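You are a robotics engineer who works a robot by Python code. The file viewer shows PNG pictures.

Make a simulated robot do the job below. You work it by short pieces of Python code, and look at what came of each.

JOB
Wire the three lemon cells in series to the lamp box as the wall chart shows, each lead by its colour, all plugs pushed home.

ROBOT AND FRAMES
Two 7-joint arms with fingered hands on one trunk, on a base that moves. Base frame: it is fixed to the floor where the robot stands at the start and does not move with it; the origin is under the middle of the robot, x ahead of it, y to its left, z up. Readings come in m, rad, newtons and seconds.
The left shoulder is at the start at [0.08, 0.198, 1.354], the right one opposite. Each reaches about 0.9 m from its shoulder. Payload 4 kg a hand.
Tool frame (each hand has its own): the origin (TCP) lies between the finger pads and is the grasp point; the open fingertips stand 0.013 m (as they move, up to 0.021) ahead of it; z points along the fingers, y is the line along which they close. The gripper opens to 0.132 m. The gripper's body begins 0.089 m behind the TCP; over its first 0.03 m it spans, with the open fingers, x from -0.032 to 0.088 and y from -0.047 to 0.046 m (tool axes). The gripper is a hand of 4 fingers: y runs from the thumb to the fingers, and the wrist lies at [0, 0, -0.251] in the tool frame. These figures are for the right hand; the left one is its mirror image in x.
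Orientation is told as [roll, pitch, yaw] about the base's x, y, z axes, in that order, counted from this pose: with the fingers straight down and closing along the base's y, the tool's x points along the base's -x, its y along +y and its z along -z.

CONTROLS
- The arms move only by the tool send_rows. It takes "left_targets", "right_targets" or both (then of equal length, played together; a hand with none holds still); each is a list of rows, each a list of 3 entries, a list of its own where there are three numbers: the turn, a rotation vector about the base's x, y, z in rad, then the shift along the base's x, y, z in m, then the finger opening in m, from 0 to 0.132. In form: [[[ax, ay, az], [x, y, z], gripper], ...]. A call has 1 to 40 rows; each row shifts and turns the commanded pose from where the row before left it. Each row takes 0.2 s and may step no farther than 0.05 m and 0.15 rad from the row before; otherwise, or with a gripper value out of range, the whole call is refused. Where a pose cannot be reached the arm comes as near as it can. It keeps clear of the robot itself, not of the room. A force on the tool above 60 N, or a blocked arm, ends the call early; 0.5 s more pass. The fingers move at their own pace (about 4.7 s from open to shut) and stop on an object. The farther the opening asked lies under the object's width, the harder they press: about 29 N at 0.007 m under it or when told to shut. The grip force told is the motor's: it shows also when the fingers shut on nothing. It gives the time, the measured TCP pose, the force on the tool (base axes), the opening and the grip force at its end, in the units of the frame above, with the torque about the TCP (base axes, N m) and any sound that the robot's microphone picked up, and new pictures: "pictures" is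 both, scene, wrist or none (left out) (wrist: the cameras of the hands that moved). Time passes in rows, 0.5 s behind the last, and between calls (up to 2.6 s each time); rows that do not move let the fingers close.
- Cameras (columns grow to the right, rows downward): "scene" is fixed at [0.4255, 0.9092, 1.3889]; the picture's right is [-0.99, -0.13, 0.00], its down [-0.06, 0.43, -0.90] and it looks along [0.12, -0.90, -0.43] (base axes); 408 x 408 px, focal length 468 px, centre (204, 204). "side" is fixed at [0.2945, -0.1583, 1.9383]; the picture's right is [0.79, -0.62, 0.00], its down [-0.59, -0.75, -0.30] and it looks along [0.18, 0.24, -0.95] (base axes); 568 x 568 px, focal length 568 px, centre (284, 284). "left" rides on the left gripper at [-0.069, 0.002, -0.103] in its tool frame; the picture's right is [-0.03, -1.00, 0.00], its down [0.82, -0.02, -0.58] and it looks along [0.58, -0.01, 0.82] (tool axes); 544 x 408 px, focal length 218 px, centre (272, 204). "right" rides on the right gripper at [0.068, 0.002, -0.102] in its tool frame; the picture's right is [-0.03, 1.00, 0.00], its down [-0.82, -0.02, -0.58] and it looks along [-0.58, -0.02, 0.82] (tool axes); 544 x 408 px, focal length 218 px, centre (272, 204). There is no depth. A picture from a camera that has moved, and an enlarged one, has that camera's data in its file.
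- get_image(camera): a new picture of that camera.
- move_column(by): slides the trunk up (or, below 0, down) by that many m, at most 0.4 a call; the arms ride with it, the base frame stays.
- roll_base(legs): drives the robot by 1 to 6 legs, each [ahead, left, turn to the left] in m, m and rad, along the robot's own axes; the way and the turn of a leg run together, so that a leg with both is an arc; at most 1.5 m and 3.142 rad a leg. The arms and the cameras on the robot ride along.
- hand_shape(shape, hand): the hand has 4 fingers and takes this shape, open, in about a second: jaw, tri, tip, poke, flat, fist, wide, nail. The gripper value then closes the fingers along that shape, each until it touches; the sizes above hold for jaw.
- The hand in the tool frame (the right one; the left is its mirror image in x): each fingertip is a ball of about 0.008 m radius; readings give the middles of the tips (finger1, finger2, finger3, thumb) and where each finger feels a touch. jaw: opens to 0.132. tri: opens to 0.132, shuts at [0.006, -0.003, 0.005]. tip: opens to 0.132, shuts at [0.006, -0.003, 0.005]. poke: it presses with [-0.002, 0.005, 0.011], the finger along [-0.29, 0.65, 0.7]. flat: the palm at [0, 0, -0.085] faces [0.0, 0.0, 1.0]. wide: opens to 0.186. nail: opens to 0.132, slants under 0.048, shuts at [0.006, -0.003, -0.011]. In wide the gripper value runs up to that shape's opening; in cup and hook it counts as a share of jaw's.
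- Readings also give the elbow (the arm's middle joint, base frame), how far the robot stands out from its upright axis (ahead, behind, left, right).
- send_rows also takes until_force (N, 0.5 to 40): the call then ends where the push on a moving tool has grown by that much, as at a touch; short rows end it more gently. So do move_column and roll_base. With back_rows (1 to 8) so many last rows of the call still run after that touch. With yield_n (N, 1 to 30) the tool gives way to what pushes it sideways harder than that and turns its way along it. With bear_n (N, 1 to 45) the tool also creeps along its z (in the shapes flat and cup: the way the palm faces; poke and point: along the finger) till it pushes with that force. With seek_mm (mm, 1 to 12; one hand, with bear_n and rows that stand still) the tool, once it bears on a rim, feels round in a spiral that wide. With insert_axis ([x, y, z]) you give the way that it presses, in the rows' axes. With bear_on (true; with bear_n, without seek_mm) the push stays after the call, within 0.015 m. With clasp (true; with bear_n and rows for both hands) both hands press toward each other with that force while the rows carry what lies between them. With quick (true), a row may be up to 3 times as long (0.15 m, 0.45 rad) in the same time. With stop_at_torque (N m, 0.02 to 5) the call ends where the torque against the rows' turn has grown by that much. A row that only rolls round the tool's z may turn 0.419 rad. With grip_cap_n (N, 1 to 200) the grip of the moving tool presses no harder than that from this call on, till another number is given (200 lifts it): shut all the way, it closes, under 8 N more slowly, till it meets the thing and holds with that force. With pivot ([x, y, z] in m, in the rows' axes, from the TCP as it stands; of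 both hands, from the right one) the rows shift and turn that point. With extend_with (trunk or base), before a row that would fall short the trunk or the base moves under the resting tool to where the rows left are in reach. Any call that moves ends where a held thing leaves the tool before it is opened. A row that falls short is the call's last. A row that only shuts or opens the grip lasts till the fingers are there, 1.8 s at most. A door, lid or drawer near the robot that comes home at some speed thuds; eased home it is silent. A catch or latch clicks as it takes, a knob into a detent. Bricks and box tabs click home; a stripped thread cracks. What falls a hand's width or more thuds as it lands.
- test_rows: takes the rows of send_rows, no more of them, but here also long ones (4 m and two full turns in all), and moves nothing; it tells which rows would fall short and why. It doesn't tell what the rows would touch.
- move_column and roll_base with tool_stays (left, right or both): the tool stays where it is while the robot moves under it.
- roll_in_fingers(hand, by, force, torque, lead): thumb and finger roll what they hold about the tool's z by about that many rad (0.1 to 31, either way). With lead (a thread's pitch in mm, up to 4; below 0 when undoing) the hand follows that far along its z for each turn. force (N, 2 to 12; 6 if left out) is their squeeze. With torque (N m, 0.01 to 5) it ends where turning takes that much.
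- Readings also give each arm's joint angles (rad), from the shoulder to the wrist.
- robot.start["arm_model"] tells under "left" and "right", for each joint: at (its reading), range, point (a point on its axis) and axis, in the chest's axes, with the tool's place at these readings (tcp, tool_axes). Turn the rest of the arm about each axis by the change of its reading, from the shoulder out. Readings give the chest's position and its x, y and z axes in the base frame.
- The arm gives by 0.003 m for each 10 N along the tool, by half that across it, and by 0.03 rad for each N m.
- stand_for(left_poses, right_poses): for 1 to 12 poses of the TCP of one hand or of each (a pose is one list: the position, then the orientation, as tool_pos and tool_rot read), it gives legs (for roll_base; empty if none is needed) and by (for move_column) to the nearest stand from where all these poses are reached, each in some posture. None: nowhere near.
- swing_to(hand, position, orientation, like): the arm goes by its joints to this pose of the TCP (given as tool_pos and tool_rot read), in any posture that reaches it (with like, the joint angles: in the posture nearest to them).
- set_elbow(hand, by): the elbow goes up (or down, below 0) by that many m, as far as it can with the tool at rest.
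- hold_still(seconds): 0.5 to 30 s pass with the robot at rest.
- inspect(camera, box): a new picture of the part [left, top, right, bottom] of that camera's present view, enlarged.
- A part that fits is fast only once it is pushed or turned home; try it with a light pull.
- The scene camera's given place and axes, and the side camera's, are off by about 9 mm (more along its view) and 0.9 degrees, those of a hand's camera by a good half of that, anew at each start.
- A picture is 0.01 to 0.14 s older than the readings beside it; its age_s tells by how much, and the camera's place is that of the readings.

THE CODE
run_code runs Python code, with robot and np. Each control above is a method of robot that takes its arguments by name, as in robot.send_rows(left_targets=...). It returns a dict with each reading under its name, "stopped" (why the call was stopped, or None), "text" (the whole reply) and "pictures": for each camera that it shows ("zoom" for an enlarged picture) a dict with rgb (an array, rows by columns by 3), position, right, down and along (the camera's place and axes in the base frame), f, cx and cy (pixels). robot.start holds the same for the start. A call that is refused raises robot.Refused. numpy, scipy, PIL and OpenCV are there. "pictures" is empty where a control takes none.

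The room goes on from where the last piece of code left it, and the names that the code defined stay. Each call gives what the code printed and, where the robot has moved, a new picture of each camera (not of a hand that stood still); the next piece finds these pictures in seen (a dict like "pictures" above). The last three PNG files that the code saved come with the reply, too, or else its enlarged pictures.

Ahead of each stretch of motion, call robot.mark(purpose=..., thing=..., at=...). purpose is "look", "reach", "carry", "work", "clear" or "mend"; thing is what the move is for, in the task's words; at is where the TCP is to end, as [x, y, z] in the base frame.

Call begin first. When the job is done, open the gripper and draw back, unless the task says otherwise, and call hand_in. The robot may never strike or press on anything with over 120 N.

Request:
begin()

```text
The code runs in /workdir/runs/start0.
time_s: 0.0
left_tool_pos: [0.3536, 0.4856, 0.9857]
left_tool_rot: [0.0, 0.001, 0.001]
left_force: [-0.7, 1.2, 0.6]
left_torque: [-0.02, 0.0, 0.04]
left_opening: 0.1317
left_gripper_force: 0.0
left_shape: jaw
left_fingertips: [[-0.0173, 0.0736, 0.0055], [0.0177, 0.0743, 0.0047], [0.0178, -0.074, 0.0051], [-0.0175, -0.0741, 0.0054]]
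left_joint angles: [0.813, -0.386, 1.464, 0.899, 1.072, -2.609, 1.829]
left_elbow: [0.1511, 0.2753, 1.1494]
right_tool_pos: [0.367, -0.1285, 0.9875]
right_tool_rot: [0.001, 0.002, -0.001]
right_force: [0.4, -0.5, 0.7]
right_torque: [0.01, -0.03, 0.0]
right_opening: 0.1321
right_gripper_force: 0.0
right_shape: jaw
right_fingertips: [[0.0177, 0.0738, 0.0049], [-0.018, 0.0731, 0.0048], [-0.018, -0.074, 0.0045], [0.0188, -0.0745, 0.0054]]
right_joint angles: [-0.236, -0.838, 1.494, 1.393, 1.888, 2.815, 0.555]
right_elbow: [0.0846, -0.1964, 1.1291]
trunk travel left (down, up): [-0.763, 0.077]
robot x, y, heading: [0.0005, -0.0, 0.0]
stands out: [0.449, 0.275, 0.569, 0.291]
chest position: [0.0016, 0.0008, 1.3525]
chest axes: [[1.0, 0.0, -0.0011], [0.0, 1.0, -0.0007], [0.0011, 0.0007, 1.0]]
at 0 s; pictures: scene, right, left, side
```

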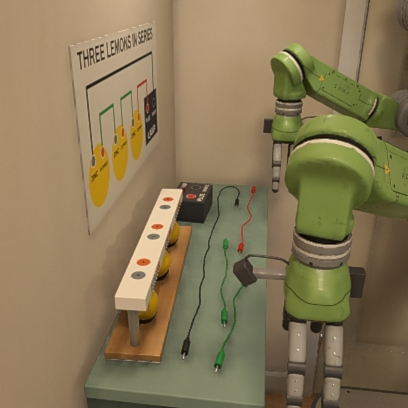

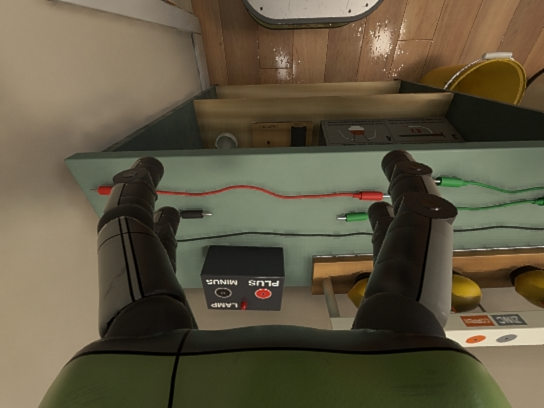

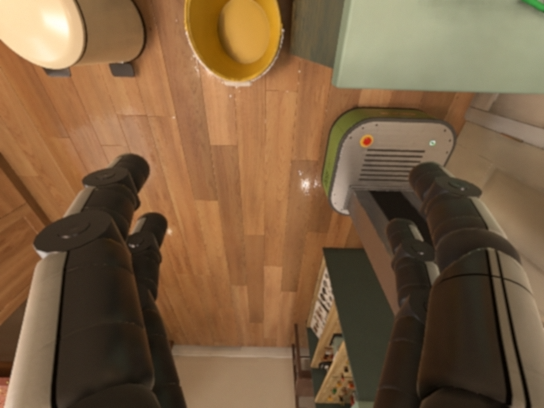

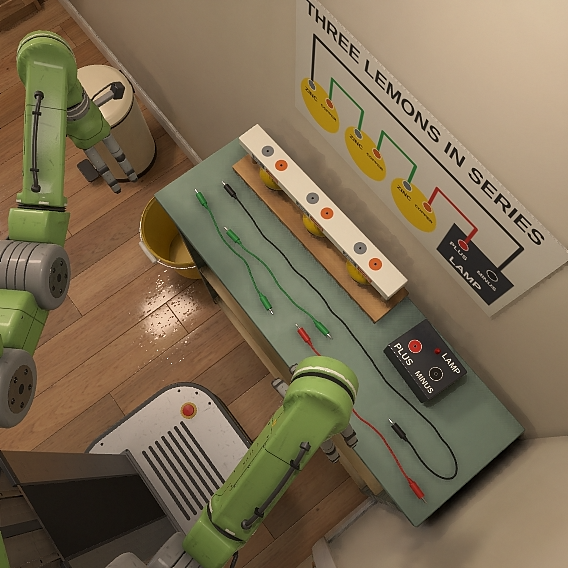

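```python
from PIL import Image
import json
def sv(p,name,s=1):
    im=Image.fromarray(p['rgb'] if isinstance(p,dict) else p)
    if s!=1: im=im.resize((int(im.width*s),int(im.height*s)),Image.LANCZOS)
    im.save(name)
Z={}
def zoom(cam,box,name=None):
    r=robot.inspect(camera=cam,box=box)
    p=r['pictures']['zoom']
    if name: sv(p,name+'.png'); Z[name]=p
    return p
p=zoom('side',[280,0,568,320],'chart')
print({k:v for k,v in p.items() if k!='rgb'},p['rgb'].shape)
zoom('side',[180,110,420,350],'a')
zoom('side',[330,300,540,520],'b')
print(robot.start.keys())
print(robot.start['arm_model'])
for k,p in robot.start['pictures'].items(): print(k,{k:v for k,v in p.items() if k!='rgb'})
```

```text
{'position': array([ 0.2945, -0.1583,  1.9383]), 'right': array([ 0.7877, -0.6161,  0.    ]), 'down': array([-0.5879, -0.7517, -0.299 ]), 'along': array([ 0.1842,  0.2355, -0.9542]), 'f': 1007.3, 'cx': 63.9, 'cy': 504.1, 'age_s': 0.042} (568, 568, 3)
dict_keys(['stopped', 'text', 'time_s', 'left_tool_pos', 'left_tool_rot', 'left_force', 'left_torque', 'left_opening', 'left_gripper_force', 'left_shape', 'left_fingertips', 'left_joint angles', 'left_elbow', 'right_tool_pos', 'right_tool_rot', 'right_force', 'right_torque', 'right_opening', 'right_gripper_force', 'right_shape', 'right_fingertips', 'right_joint angles', 'right_elbow', 'trunk travel left (down, up)', 'robot x, y, heading', 'stands out', 'chest position', 'chest axes', 'pictures', 'arm_model'])
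{'left': {'at': [0.81245, -0.38519, 1.46398, 0.89884, 1.07093, -2.60857, 1.82928], 'range': [[-1.8675, 1.8675], [-1.15192, 2.16421], [-0.45379, 1.65806], [0.03491, 2.56563], [-2.86234, 2.86234], [-2.86234, 2.86234], [-3.00197, 3.00197]], 'point': [[0.0783, 0.1965, 0.1004], [0.0785, 0.1965, 0.0004], [0.0352, 0.1508, -0.1553], [0.1488, 0.2707, -0.2027], [0.2203, 0.3461, -0.197], [0.3512, 0.4844, -0.1146], [0.3513, 0.4845, -0.1846]], 'axis': [[-0.0011, -0.0007, 1.0], [0.726, -0.6877, 0.0003], [0.726, -0.6877, 0.0003], [0.726, -0.6877, 0.0003], [-0.6311, -0.6664, -0.397], [-0.222, -0.8377, 0.499], [-0.001, -0.0011, 1.0]], 'slides': [False, False, False, False, False, False, False], 'tcp': [0.3515, 0.4847, -0.366], 'tool_axes': [[-1.0, 0.0001, -0.001], [0.0001, 1.0, 0.0011], [0.001, 0.0011, -1.0]]}, 'right': {'at': [-0.23614, -0.83776, 1.49435, 1.39207, 1.88897, 2.81504, 0.55432], 'range': [[-1.8675, 1.8675], [-1.15192, 2.16421], [-0.45379, 1.65806], [0.03491, 2.56563], [-2.86234, 2.86234], [-2.86234, 2.86234], [-3.00197, 3.00197]], 'point': [[0.0783, -0.1986, 0.1001], [0.0785, -0.1985, 0.0001], [-0.0427, -0.2276, -0.1125], [0.0848, -0.1969, -0.2233], [0.1852, -0.1727, -0.2102], [0.3642, -0.1297, -0.1146], [0.3643, -0.1297, -0.1846]], 'axis': [[0.0011, 0.0007, -1.0], [0.2339, -0.9723, -0.0004], [0.2339, -0.9723, -0.0004], [0.2339, -0.9723, -0.0004], [0.8627, 0.2074, 0.4612], [0.7369, 0.4561, -0.499], [0.0012, 0.0007, -1.0]], 'slides': [False, False, False, False, False, False, False], 'tcp': [0.3645, -0.1295, -0.3659], 'tool_axes': [[-1.0, -0.0001, -0.0012], [-0.0001, 1.0, 0.0007], [0.0012, 0.0007, -1.0]]}}
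scene {'position': array([0.4255, 0.9092, 1.3889]), 'right': array([-0.9915, -0.13  ,  0.    ]), 'down': array([-0.056 ,  0.4268, -0.9026]), 'along': array([ 0.1174, -0.895 , -0.4304]), 'f': 468.4, 'cx': 204.0, 'cy': 204.0, 'age_s': 0.04}
right {'position': array([ 0.2976, -0.1265,  1.0876]), 'right': array([ 0.025 ,  0.9997, -0.0021]), 'down': array([ 0.8157, -0.0192,  0.5782]), 'along': array([ 0.5779, -0.0161, -0.816 ]), 'f': 218.2, 'cx': 272.0, 'cy': 204.0, 'age_s': 0.019}
left {'position': array([0.4229, 0.4883, 1.0886]), 'right': array([ 0.0265, -0.9997,  0.001 ]), 'down': array([-0.8157, -0.0211,  0.5781]), 'along': array([-0.5779, -0.0161, -0.8159]), 'f': 218.2, 'cx': 272.0, 'cy': 204.0, 'age_s': 0.029}
side {'position': array([ 0.2945, -0.1583,  1.9383]), 'right': array([ 0.7877, -0.6161,  0.    ]), 'down': array([-0.5879, -0.7517, -0.299 ]), 'along': array([ 0.1842,  0.2355, -0.9542]), 'f': 567.5, 'cx': 284.0, 'cy': 284.0, 'age_s': 0.042}
at 0 s; pictures: chart.png, a.png, b.png
```

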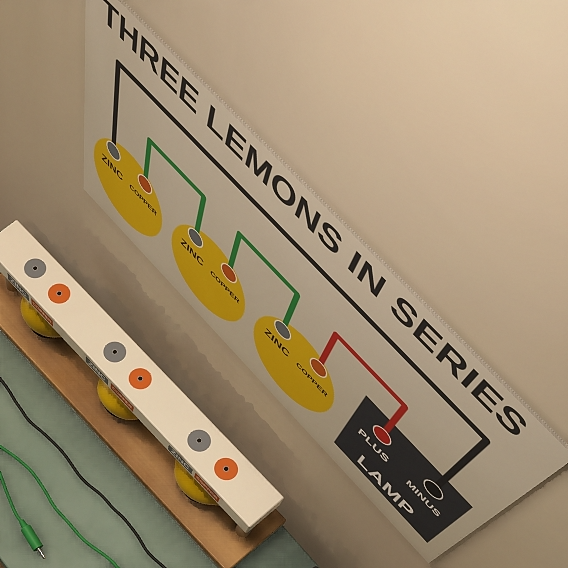

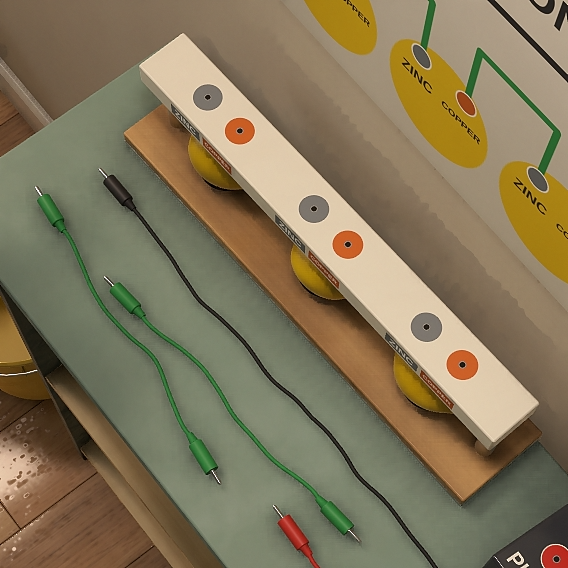

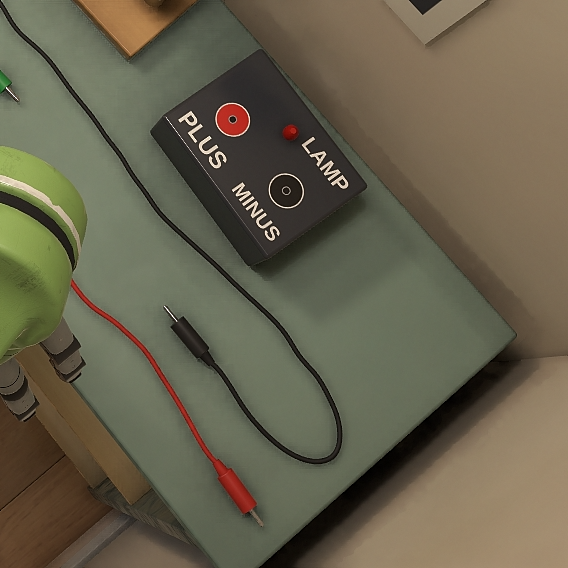

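```python
zoom('scene',[80,230,260,410],'c')
zoom('scene',[140,160,280,300],'d')
zoom('right',[180,160,480,360],'e')
```

```text
Traceback (most recent call last):
  File "code2", line 2, in <module>
    zoom('scene',[80,230,260,410],'c')
    ~~~~^^^^^^^^^^^^^^^^^^^^^^^^^^^^^^
  File "code1", line 10, in zoom
    r=robot.inspect(camera=cam,box=box)
Refused: 410 is not a number from 0 to 408
at 0 s; pictures: none, as the robot has not moved
```

```python
zoom('scene',[80,228,260,408],'c')
zoom('scene',[140,160,280,300],'d')
zoom('right',[180,160,480,360],'e')
```

```text
at 0 s; pictures: c.png, d.png, e.png
```

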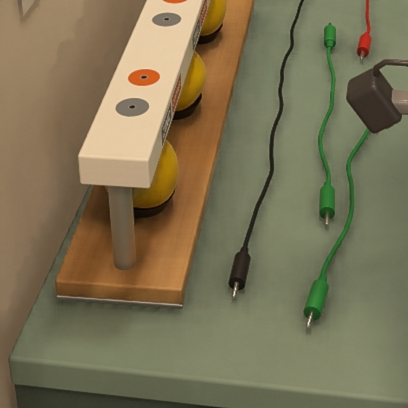

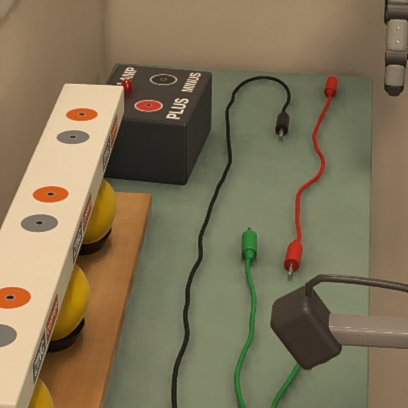

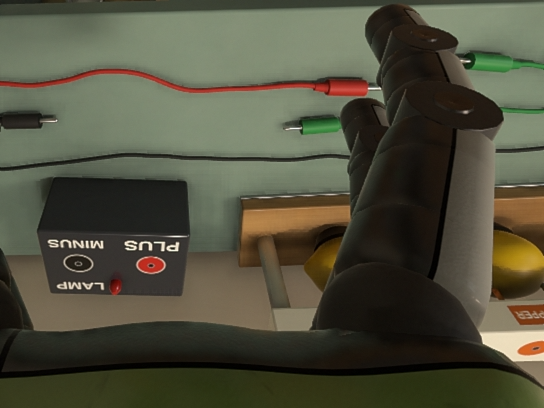

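```python
def ray(p,u,v):
    d=p['right']*(u-p['cx'])/p['f']+p['down']*(v-p['cy'])/p['f']+p['along']
    return np.array(p['position']),d/np.linalg.norm(d)
def proj(p,X):
    d=np.array(X)-p['position']
    return np.array([p['cx']+p['f']*(d@p['right'])/(d@p['along']),p['cy']+p['f']*(d@p['down'])/(d@p['along'])])
def tri(obs):
    A=np.zeros((3,3));b=np.zeros(3)
    rs=[ray(*o) for o in obs]
    for o,d in rs:
        M=np.eye(3)-np.outer(d,d);A+=M;b+=M@o
    X=np.linalg.solve(A,b)
    return X,[float(np.linalg.norm(np.cross(X-o,d))) for o,d in rs]
def onz(p,u,v,z):
    o,d=ray(p,u,v);return o+d*(z-o[2])/d[2]
np.set_printoptions(precision=4,suppress=True,linewidth=160)
F={
'Z1':[('a',207.5,97),('c',132.3,107)],
'C1':[('a',240,131),('c',144,77)],
'Z2':[('a',314,208.5),('c',166.5,19),('d',39.5,222.5)],
'C2':[('a',347.7,244.5),('d',51,194)],
'Z3':[('a',426.5,327),('d',72.7,137)],
'C3':[('a',462.5,365),('d',82,114.5),('e',536,348.5)],
'P':[('b',232.5,119.5),('d',148.7,105.5),('e',151,264.5)],
'M':[('b',286,190.5),('d',163.5,79),('e',78.5,263.3)],
'bkA_tip':[('a',100,169),('c',234,301)],
'g1A_tip':[('a',36,186),('c',308,331)],
'g2A_tip':[('a',105,277),('c',326.5,228)],
'g2B_tip':[('a',359,541),('d',249,227),('e',283,127)],
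'rA_tip':[('a',274,505),('d',290,278),],
'bkB_tip':[('b',165.5,306),('d',281,140),('e',58,120)],
'tablecorner':[('b',517,335),],
}
for k,o in F.items():
    if len(o)>1:
        X,e=tri([(Z[n],u,v) for n,u,v in o]);print(k,X,np.array(e))
```

```text
Z1 [0.6148 0.3097 0.9718] [0.0066 0.0066]
C1 [0.6168 0.2695 0.9708] [0.0067 0.0067]
Z2 [0.6188 0.1797 0.9682] [0.0093 0.0046 0.0047]
C2 [0.6226 0.1397 0.9678] [0.0071 0.0071]
Z3 [0.6272 0.0491 0.9655] [0.0072 0.0072]
C3 [0.6031 0.0501 0.9804] [0.0517 0.0097 0.0565]
P [ 0.6033 -0.1482  0.8983] [0.0087 0.0063 0.0043]
M [ 0.5994 -0.209   0.8979] [0.0083 0.0063 0.0035]
bkA_tip [0.5345 0.3673 0.8583] [0.0056 0.0056]
g1A_tip [0.4805 0.3887 0.8591] [0.0047 0.0047]
g2A_tip [0.4779 0.2819 0.8554] [0.0046 0.0046]
g2B_tip [ 0.5023 -0.0379  0.8459] [0.0081 0.004  0.0064]
rA_tip [0.4676 0.0324 0.8489] [0.0053 0.0053]
bkB_tip [ 0.4915 -0.2192  0.8393] [0.0074 0.0055 0.0024]
at 0 s; pictures: none, as the robot has not moved
```

```python
from scipy.spatial.transform import Rotation as Rot
R0=np.diag([-1.,1.,-1.])
def Rtool(rpy): return Rot.from_euler('xyz',rpy).as_matrix()@R0
def rpy_of(R): return Rot.from_matrix(R@R0.T).as_euler('xyz')
S=robot.start
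def tips(r,h):
    return np.array(r[h+'_tool_pos'])+np.array(r[h+'_fingertips'])@Rtool(r[h+'_tool_rot']).T
for h in('left','right'):
    T=tips(S,h);print(h,T)
    for c in('scene','side'): print(c,[proj(S['pictures'][c],t).round(1) for t in T])
zoom('side',[60,110,160,210],'hl_side')
zoom('side',[265,370,365,470],'hr_side')
zoom('scene',[240,120,320,200],'hr_scene')
```

```text
left [[0.3708 0.5592 0.9802]
 [0.3358 0.5599 0.981 ]
 [0.3359 0.4116 0.9806]
 [0.3712 0.4115 0.9803]]
scene [array([300.8, 420. ]), array([335.7, 423.7]), array([321.8, 327.6]), array([294.3, 325.5])]
side [array([ 86.5, 130. ]), array([ 70.6, 139.3]), array([112.8, 194.6]), array([128.7, 184.1])]
right [[ 0.3494 -0.0547  0.9827]
 [ 0.3851 -0.0554  0.9827]
 [ 0.3849 -0.2025  0.9829]
 [ 0.3481 -0.203   0.9821]]
scene [array([295.4, 185.6]), array([279. , 184.6]), array([278.3, 161.5]), array([293.3, 162.4])]
side [array([271.6, 389.3]), array([288.7, 376.4]), array([344.9, 448.3]), array([327.4, 463.2])]
at 0 s; pictures: hl_side.png, hr_side.png, hr_scene.png
```

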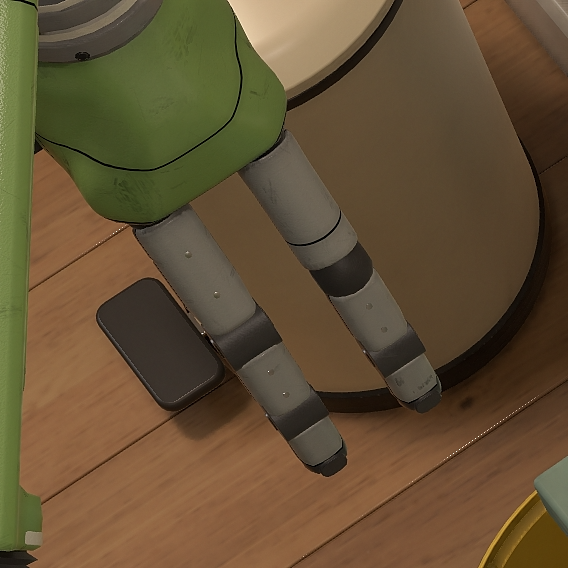

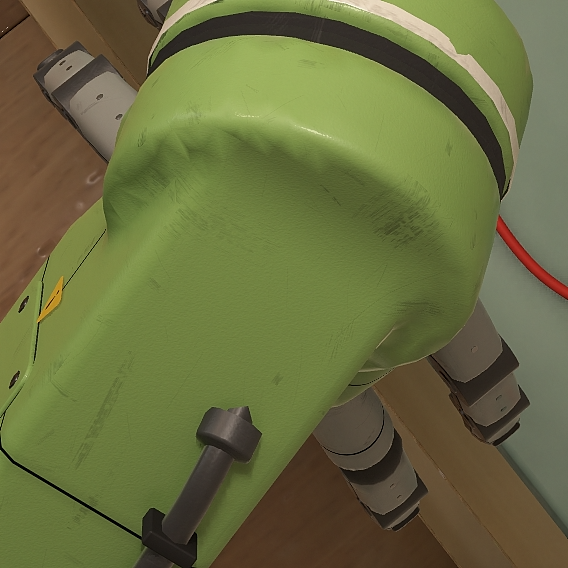

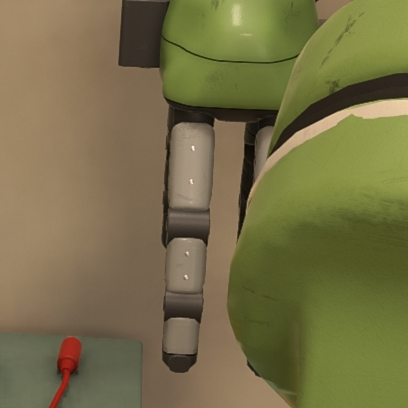

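```python
import cv2
from PIL import ImageDraw
SZ={'scene':(408,408),'side':(568,568),'left':(544,408),'right':(544,408)}
CAM={k:S['pictures'][k] for k in SZ}
def zat(cam,uv,w,name=None):
    W,H=SZ[cam];h=w*H/W
    l=int(round(min(max(uv[0]-w/2,0),W-w)));t=int(round(min(max(uv[1]-h/2,0),H-h)))
    return zoom(cam,[l,t,int(l+w),int(round(t+h))],name)
def grid(p,name,step=50,marks=(),s=1):
    im=Image.fromarray(p['rgb'])
    if s!=1: im=im.resize((im.width*s,im.height*s),Image.LANCZOS)
    d=ImageDraw.Draw(im)
    for x in range(0,im.width//s,step): d.line([x*s,0,x*s,6],fill=(0,255,255)); d.text((x*s+2,6),str(x),fill=(0,255,255))
    for y in range(0,im.height//s,step): d.line([0,y*s,6,y*s],fill=(0,255,255)); d.text((8,y*s-4),str(y),fill=(0,255,255))
    for m in marks:
        u,v=m[0]*s,m[1]*s;d.line([u-4,v,u+4,v],fill=(255,0,255));d.line([u,v-4,u,v+4],fill=(255,0,255))
    im.save(name+'.png')
zat('side',(222,212),90,'s1')
zat('side',(298,318),90,'s2')
zat('side',(410,460),100,'s3')
```

```text
at 0 s; pictures: s1.png, s2.png, s3.png
```

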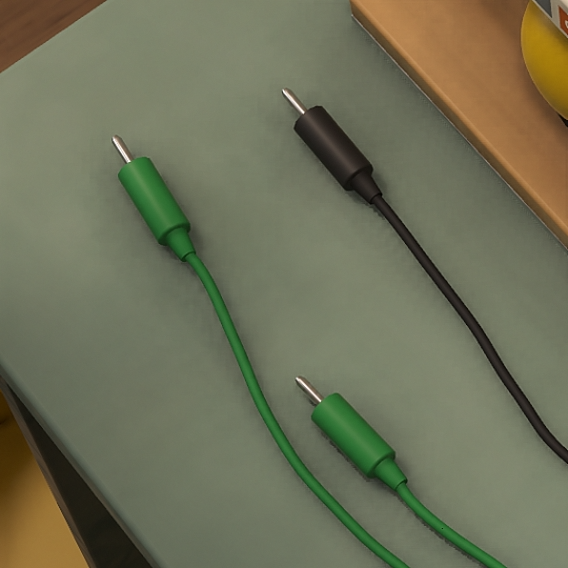

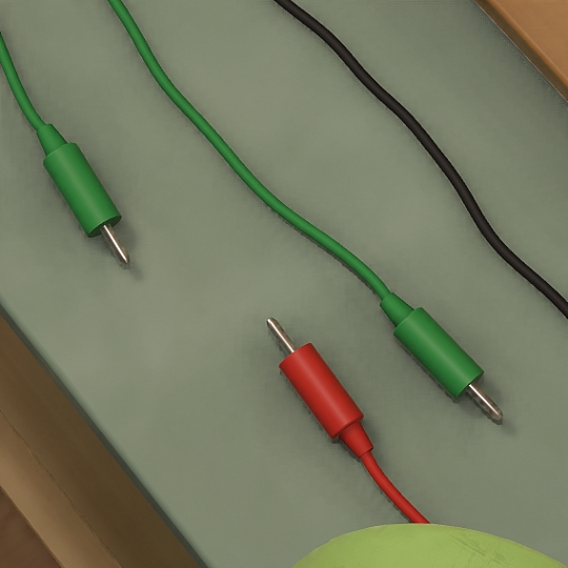

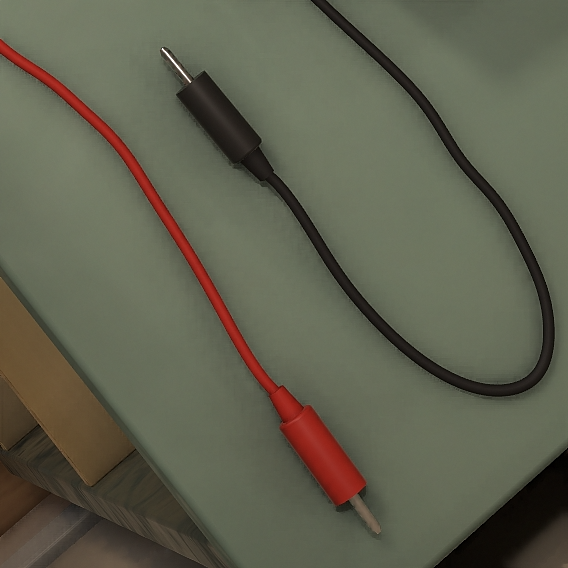

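```python
zat('scene',(205,342),76,'c1')
zat('scene',(240,220),80,'c2')
zat('scene',(290,330),140,'c3')
```

```text
at 0 s; pictures: c1.png, c2.png, c3.png
```

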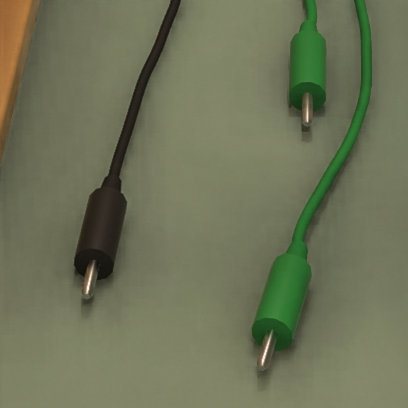

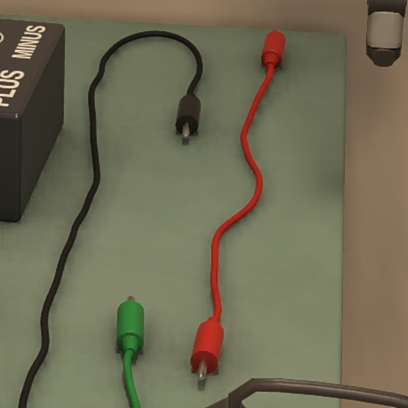

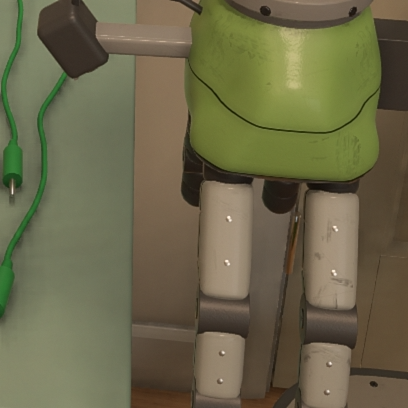

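```python
zat('right',(155,190),136,'r1')
zat('right',(400,190),150,'r2')
zat('right',(243,280),100,'r3')
```

```text
at 0 s; pictures: r1.png, r2.png, r3.png
```

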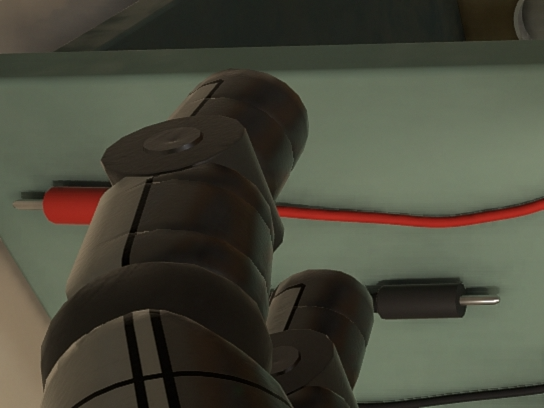

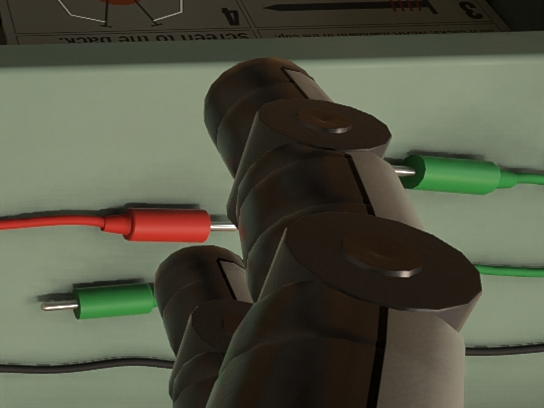

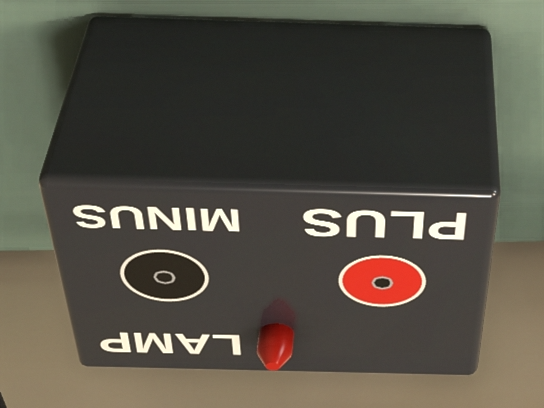

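```python
def topx(cam,n,u,v):
    o,d=ray(Z[n],u,v);return proj(CAM[cam],o+d)
def hole(p,uv,rad=9):
    g=p['rgb'].astype(float).sum(2)
    g=cv2.GaussianBlur(g,(0,0),1.0)
    u,v=int(round(uv[0])),int(round(uv[1]))
    sub=g[v-rad:v+rad+1,u-rad:u+rad+1]
    thr=sub.min()+0.35*(np.median(sub)-sub.min())
    w=np.clip(thr-sub,0,None);yy,xx=np.mgrid[-rad:rad+1,-rad:rad+1]
    return np.array([u+(w*xx).sum()/w.sum()+.5,v+(w*yy).sum()/w.sum()+.5])
OBS=[] # (point, cam, pic, u, v, sigma px in native px)
tiles=[]
for k in ['Z1','C1','Z2','C2','Z3','C3','P','M']:
    done=set()
    for n,u,v in F[k]:
        cam={'a':'side','b':'side','c':'scene','d':'scene','e':'right'}[n]
        if cam in done: continue
        done.add(cam)
        px=topx(cam,n,u,v)
        p=zat(cam,px,{'side':94,'scene':68,'right':92}[cam])
        o,d=ray(Z[n],u,v);uv=proj(p,o+d)
        if k!='M': uv=hole(p,uv)
        OBS.append([k,cam,p,uv[0],uv[1],0.15])
        t=cv2.getRectSubPix(p['rgb'],(100,100),(float(uv[0]-.5),float(uv[1]-.5)));t=cv2.resize(t,(200,200),interpolation=cv2.INTER_CUBIC)
        cv2.circle(t,(100,100),1,(0,255,0),-1);cv2.putText(t,k+' '+cam,(3,15),0,.5,(0,0,255));tiles.append(t)
while len(tiles)%5: tiles.append(tiles[0]*0)
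sv(np.vstack([np.hstack(tiles[i:i+5]) for i in range(0,len(tiles),5)]),'tiles.png')
zat('right',(480,320),128,'r4')
```

```text
at 0 s; pictures: tiles.png, r4.png
```

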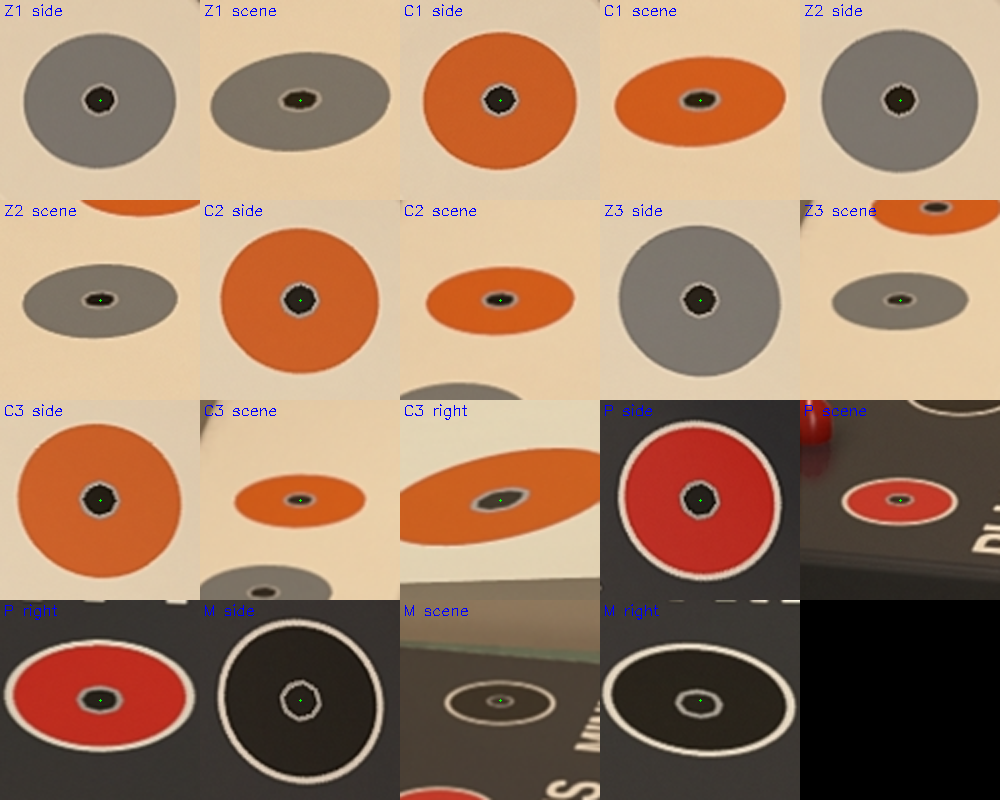

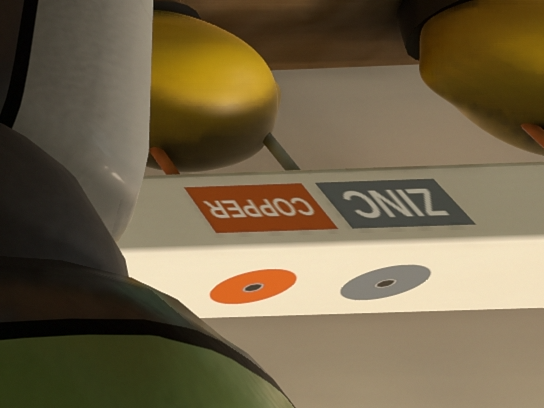

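```python
from scipy.optimize import least_squares
for o in OBS:
    if o[0]=='C3' and o[1]=='right': o[0]='C2'
    if o[0]=='M' and o[1]=='right': o[3]-=0.5;o[4]+=1.8
    if o[0]=='M' and o[1]=='scene': o[4]+=0.5
def add(pt,cam,n,u,v,s=0.3): OBS.append([pt,cam,Z[n] if isinstance(n,str) else n,u,v,s])
add('Z2','right','r4',385.8,283.7,.15)
# pin tips (t) and pin roots on the front face (f)
for pt,cam,n,u,v in [
('kA_t','side','s1',284,89),('g1A_t','side','s1',114,136),('g2A_t','side','s1',297.5,377.5),
('g1B_t','side','s2',127,263),('rA_t','side','s2',268.5,319),('g2B_t','side','s2',500,418.5),
('kB_t','side','s3',162.5,48),('rB_t','side','s3',378.5,533),
('kA_t','scene','c1',86.5,297),('g1A_t','scene','c1',261.5,369),('g2A_t','scene','c1',306.5,127),
('kB_t','scene','c2',185,138),('rA_t','scene','c2',201,381),('g2B_t','scene','c2',131,296.5),('rB_t','scene','c2',277,29.5),
('rB_t','right','r1',14,205),('kB_t','right','r1',499,300),('g2B_t','right','r2',41,307)]: add(pt,cam,n,u,v,.3)
KNOWN={}
TL=np.array(S['left_tool_pos'])+np.array([[.018,-.074,.005],[-.018,-.074,.005]])@Rtool(S['left_tool_rot']).T
TR=np.array(S['right_tool_pos'])+np.array([[.018,.074,.005],[-.018,.074,.005],[-.018,-.074,.005],[.018,-.074,.005]])@Rtool(S['right_tool_rot']).T
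KNOWN.update(L3=TL[0],L4=TL[1],R1=TR[0],R2=TR[1],R3=TR[2],R4=TR[3])
add('L3','side','hl_side',324,451,1.0);add('L4','side','hl_side',419,388,1.0)
add('R3','side','hr_side',497,416,1.0);add('R4','side','hr_side',397,503,1.0);add('R1','side','hr_side',63,75,1.2)
add('R2','scene','hr_scene',180,356,.7)
add('L3','scene','c3',197,190,1.2);add('L4','scene','c3',281,196,1.2)
for o in OBS:
    if o[0]=='L3' and o[1]=='scene': o[0]='L4'
    elif o[0]=='L4' and o[1]=='scene': o[0]='L3'
CN=['scene','side','left','right'];F0={'scene':468.4,'side':567.5,'left':218.2,'right':218.2}
CAL={c:np.zeros(6) for c in CN};PT={}
def corr(p,cam,c=None):
    c=CAL[cam] if c is None else c
    Rm=np.array([p['right'],p['down'],p['along']]).T
    R2=Rm@Rot.from_rotvec(c[3:]).as_matrix()
    q=dict(p);q['position']=p['position']+Rm@c[:3];q['right'],q['down'],q['along']=R2.T
    return q
GROUPS=[(['Z1','C1','Z2','C2','Z3','C3'],.0001),(['P','M'],.0001),(['kA_t','g1A_t','g2A_t','g1B_t','rA_t','g2B_t','kB_t','rB_t'],.0006)]
def BA(verbose=True):
    names=sorted({o[0] for o in OBS if o[0] not in KNOWN})
    for n in names:
        if n not in PT:
            ob=[(corr(o[2],o[1]),o[3],o[4]) for o in OBS if o[0]==n]
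            PT[n]=tri(ob)[0] if len(ob)>1 else onz(*ob[0],.85)
    views=sorted({(o[1],)+tuple(np.round(o[2]['position'],4)) for o in OBS if o[1] in('left','right')})
    vi={v:i for i,v in enumerate(views)}
    x0=np.concatenate([CAL[c] for c in CN]+[PT[n] for n in names]+[np.zeros(6*len(views))])
    n0=24+3*len(names)
    def res(x,det=False):
        C={c:x[6*i:6*i+6] for i,c in enumerate(CN)};P={n:x[24+3*i:27+3*i] for i,n in enumerate(names)};P.update(KNOWN)
        V=x[n0:].reshape(-1,6);r=[];cache={}
        for pt,cam,p,u,v,s in OBS:
            key=(cam,)+tuple(np.round(p['position'],4))
            if key not in cache: cache[key]=corr(p,cam,C[cam]+(V[vi[key]] if key in vi else 0))
            q=cache[key];d=P[pt]-q['position'];w=d@q['along']
            e=np.array([p['cx']+p['f']*(d@q['right'])/w-u,p['cy']+p['f']*(d@q['down'])/w-v])*F0[cam]/p['f']
            if det and np.abs(e/s).max()>2: print('res',pt,cam,e)
            r+=list(e/s)
        for c in CN:
            k=1 if c in('scene','side') else .55
            r+=list(C[c]/(k*np.array([.005,.005,.008,.009,.009,.009])))
        r+=list((V/np.array([.0004]*3+[.0012]*3)).ravel())
        for g,s in GROUPS:
            z=np.array([P[n][2] for n in g if n in P]);r+=list((z-z.mean())/s)
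        return np.array(r)
    sol=least_squares(res,x0,x_scale=.01,loss='soft_l1',f_scale=2.)
    x=sol.x;sd=np.sqrt(np.diag(np.linalg.pinv(sol.jac.T@sol.jac)))
    for i,c in enumerate(CN): CAL[c]=x[6*i:6*i+6]
    for i,n in enumerate(names): PT[n]=x[24+3*i:27+3*i]
    if verbose:
        res(x,True);print('cost',sol.cost,len(sol.fun)-len(x))
        for c in CN: print(c,CAL[c])
        for i,n in enumerate(names): print(n,PT[n],sd[24+3*i:27+3*i])
BA()
```

```text
cost 14.910724714055094 60
scene [ 0.0011  0.0035 -0.0168  0.0109  0.0043 -0.0063]
side [-0.0017  0.0047  0.0082 -0.0053 -0.0084  0.0039]
left [-0.  0. -0. -0.  0.  0.]
right [ 0.0006  0.0022 -0.0156 -0.0007  0.0016  0.0036]
C1 [0.6078 0.2665 0.9699] [0.001  0.0011 0.0014]
C2 [0.6128 0.1367 0.9699] [0.001  0.001  0.0014]
C3 [0.6179 0.0068 0.9699] [0.001  0.001  0.0014]
M [ 0.5868 -0.2066  0.9117] [0.0012 0.0012 0.0014]
P [ 0.5912 -0.1468  0.9117] [0.0012 0.0011 0.0014]
Z1 [0.6063 0.3064 0.9699] [0.001  0.0012 0.0014]
Z2 [0.6113 0.1766 0.9699] [0.001  0.001  0.0014]
Z3 [0.6163 0.0468 0.9699] [0.001  0.001  0.0014]
g1A_t [0.4703 0.3854 0.8572] [0.0011 0.0012 0.0013]
g1B_t [0.4324 0.0706 0.8571] [0.001  0.001  0.0014]
g2A_t [0.467  0.2787 0.8569] [0.001  0.0011 0.0013]
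g2B_t [ 0.4918 -0.0381  0.8574] [0.001  0.0009 0.0013]
kA_t [0.5245 0.3643 0.8573] [0.0011 0.0012 0.0014]
kB_t [ 0.479  -0.2161  0.8569] [0.0012 0.0012 0.0014]
rA_t [0.4556 0.03   0.8568] [0.001  0.001  0.0013]
rB_t [ 0.435  -0.3678  0.8572] [0.0013 0.0017 0.0014]
at 0 s; pictures: none, as the robot has not moved
```

```python
def sphere_outline(p,C,r,n=48):
    d=C-p['position'];L=np.linalg.norm(d);d=d/L
    a=np.cross(d,[.3,.5,.8]);a/=np.linalg.norm(a);b=np.cross(d,a)
    rr=r*np.sqrt(1-(r/L)**2);c=C-d*r*r/L
    return [proj(p,c+rr*(np.cos(t)*a+np.sin(t)*b)) for t in np.linspace(0,2*np.pi,n)]
def over(p,polys,gam=1.):
    im=Image.fromarray((255*(p['rgb']/255.)**gam).astype(np.uint8));d=ImageDraw.Draw(im)
    for pl,col in polys: d.line([tuple(map(float,np.array(q)-.5)) for q in pl],fill=col)
    return np.array(im)
out=[]
for h in('right','left'):
    T=np.array(S[h+'_tool_pos'])+np.array([[.018,.074,.005],[-.018,.074,.005],[-.018,-.074,.005],[.018,-.074,.005]])@Rtool(S[h+'_tool_rot']).T
    row=[]
    for uv in[(150,195),(405,195)]:
        p=zat(h,uv,150)
        row.append(over(p,[(sphere_outline(p,t,.008),(255,0,0)) for t in T]+[(sphere_outline(corr(p,h),t,.008),(0,255,255)) for t in T],.7))
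        Z['ft_'+h+str(len(row))]=p
    out.append(np.hstack(row))
sv(np.vstack(out),'ft.png')
```

```text
at 0 s; pictures: ft.png
```

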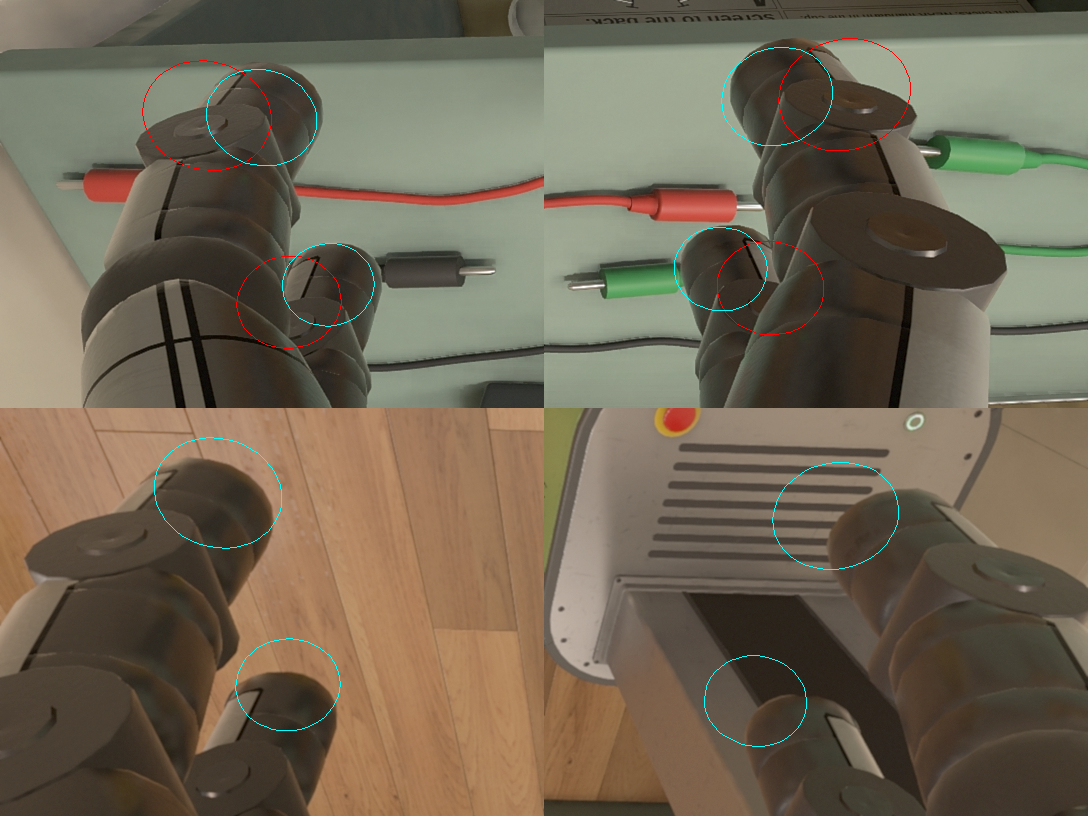

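```python
TLall=np.array(S['left_tool_pos'])+np.array([[.018,.074,.005],[-.018,.074,.005],[-.018,-.074,.005],[.018,-.074,.005]])@Rtool(S['left_tool_rot']).T
KNOWN.update(La=TLall[0],Lb=TLall[1],Lc=TLall[2],Ld=TLall[3])
for pt,h,n,du in [('R4','right',1,(5,-5)),('R3','right',1,(4,0)),('R1','right',2,(8,-8)),('R2','right',2,(3,-1)),('Lb','left',1,(-9,21)),('La','left',1,(-3,33)),('Lc','left',2,(57,28)),('Ld','left',2,(45,40))]:
    p=Z['ft_%s%d'%(h,n)];uv=proj(corr(p,h),KNOWN[pt])+du;print(pt,uv);add(pt,h,p,uv[0],uv[1],.7)
BA()
zc=np.mean([PT[k][2] for k in GROUPS[2][0]])
def sp(n,u,v,z=None,cam='side'): return onz(corr(Z[n],cam),u,v,zc if z is None else z)
tails={'kA':('s1',376,198),'g1A':('s1',189,255),'g2A':('s1',400,486),'g1B':('s2',43,128),'rA':('s2',365,453),'g2B':('s2',386,297),'kB':('s3',268,175),'rB':('s3',277,391)}
PL={}
for k,t in tails.items():
    T=sp(*t);tp=PT[k+'_t'].copy();tp[2]=zc;a=tp-T;L=np.linalg.norm(a);a/=L
    PL[k]=(tp-.031*a,a);print(k,'tail',T,'len %.4f'%L,'ctr',PL[k][0],'ang %.1f'%np.degrees(np.arctan2(a[1],a[0])))
print('dia',np.linalg.norm(sp('s2',279,365)-sp('s2',311,343)),'body',np.linalg.norm(sp('s2',311,343)-sp('s2',363,416)),'pin',np.linalg.norm(sp('s2',295,354)-sp('s2',268.5,319)))
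print('r2 body',np.linalg.norm(sp('r2',130,225,cam='right')-sp('r2',209,226,cam='right')),'dia',np.linalg.norm(sp('r2',170,209,cam='right')-sp('r2',170,242,cam='right')))
zt=zc-.007
print('table',sp('b',517,335,zt),onz(corr(CAM['side'],'side'),416,526,zt),onz(corr(CAM['side'],'side'),155,194,zt),sp('c',9,359,zt,'scene'))
print('board',sp('a',124,133,zt+.015),sp('a',463,501,zt+.015),sp('a',542,436,zt+.015),sp('c',182,290,zt+.015,'scene'))
print('bar',[sp('a',u,v,PT['Z1'][2]) for u,v in[(140,66),(183,34),(538,403),(491,443)]])
print('box',[sp('b',u,v,PT['P'][2]) for u,v in[(165,113),(260,49),(368,187),(270,256)]])
```

```text
R4 [268.7568 113.671 ]
R3 [333.8003 285.3361]
R1 [240.1236  89.5667]
R2 [179.0532 268.5595]
Lb [211.836  107.1702]
La [286.9301 310.1635]
Lc [347.0483 136.9326]
Ld [255.7555 333.3984]
cost 24.53984651067587 76
scene [ 0.0012  0.0031 -0.0173  0.0106  0.0038 -0.0058]
side [-0.0016  0.0049  0.0076 -0.0053 -0.0079  0.0037]
left [-0.003  -0.0045  0.0075  0.004  -0.0018 -0.0042]
right [-0.0006  0.0029 -0.0153  0.0005  0.003   0.0033]
C1 [0.6084 0.2661 0.9698] [0.0009 0.001  0.001 ]
C2 [0.6134 0.1363 0.9697] [0.0008 0.0008 0.001 ]
C3 [0.6185 0.0063 0.9697] [0.0009 0.0007 0.001 ]
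M [ 0.5874 -0.2073  0.9114] [0.001  0.0006 0.001 ]
P [ 0.5918 -0.1474  0.9114] [0.001  0.0005 0.001 ]
Z1 [0.6069 0.3061 0.9697] [0.0009 0.0011 0.001 ]
Z2 [0.6118 0.1763 0.9698] [0.0008 0.0009 0.001 ]
Z3 [0.6169 0.0463 0.9698] [0.0009 0.0008 0.001 ]
g1A_t [0.4707 0.3852 0.8569] [0.001  0.0012 0.001 ]
g1B_t [0.4329 0.0701 0.8568] [0.0009 0.0008 0.0011]
g2A_t [0.4675 0.2784 0.8565] [0.0009 0.001  0.001 ]
g2B_t [ 0.4923 -0.0387  0.857 ] [0.0008 0.0005 0.001 ]
kA_t [0.525 0.364 0.857] [0.001  0.0012 0.001 ]
kB_t [ 0.4796 -0.2168  0.8566] [0.0009 0.0007 0.0011]
rA_t [0.4561 0.0295 0.8565] [0.0008 0.0007 0.001 ]
rB_t [ 0.4356 -0.3686  0.8569] [0.0009 0.0011 0.0011]
kA tail [0.5255 0.3135 0.8568] len 0.0505 ctr [0.5253 0.333  0.8568] ang 90.5
g1A tail [0.4652 0.3351 0.8568] len 0.0504 ctr [0.4673 0.3544 0.8568] ang 83.7
g2A tail [0.471  0.2275 0.8568] len 0.0510 ctr [0.4696 0.2474 0.8568] ang 93.9
g1B tail [0.4389 0.1206 0.8568] len 0.0508 ctr [0.4365 0.1009 0.8568] ang -96.7
rA tail [ 0.4533 -0.0214  0.8568] len 0.0510 ctr [ 0.4544 -0.0014  0.8568] ang 86.8
g2B tail [0.4888 0.0124 0.8568] len 0.0512 ctr [ 0.4902 -0.0077  0.8568] ang -86.1
kB tail [ 0.4799 -0.2676  0.8568] len 0.0508 ctr [ 0.4798 -0.2478  0.8568] ang 90.3
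rB tail [ 0.4384 -0.3183  0.8568] len 0.0504 ctr [ 0.4373 -0.3377  0.8568] ang -93.1
dia 0.011993283539449902 body 0.02757376048703273 pin 0.013610400970502777
r2 body 0.029389236951964194 dia 0.015088781017887415
table [ 0.6647 -0.3874  0.8498] [ 0.397  -0.3857  0.8498] [0.3987 0.4309 0.8498] [0.6639 0.4319 0.8498]
board [0.5612 0.3749 0.8648] [ 0.5781 -0.0644  0.8648] [ 0.6651 -0.063   0.8648] [0.5605 0.3696 0.8648]
bar [array([0.5811, 0.363 , 0.9697]), array([0.6265, 0.365 , 0.9697]), array([ 0.6431, -0.0515,  0.9697]), array([ 0.595 , -0.0532,  0.9697])]
box [array([ 0.5576, -0.1146,  0.9114]), array([ 0.6411, -0.1216,  0.9114]), array([ 0.6336, -0.2404,  0.9114]), array([ 0.5486, -0.2334,  0.9114])]
at 0 s; pictures: none, as the robot has not moved
```

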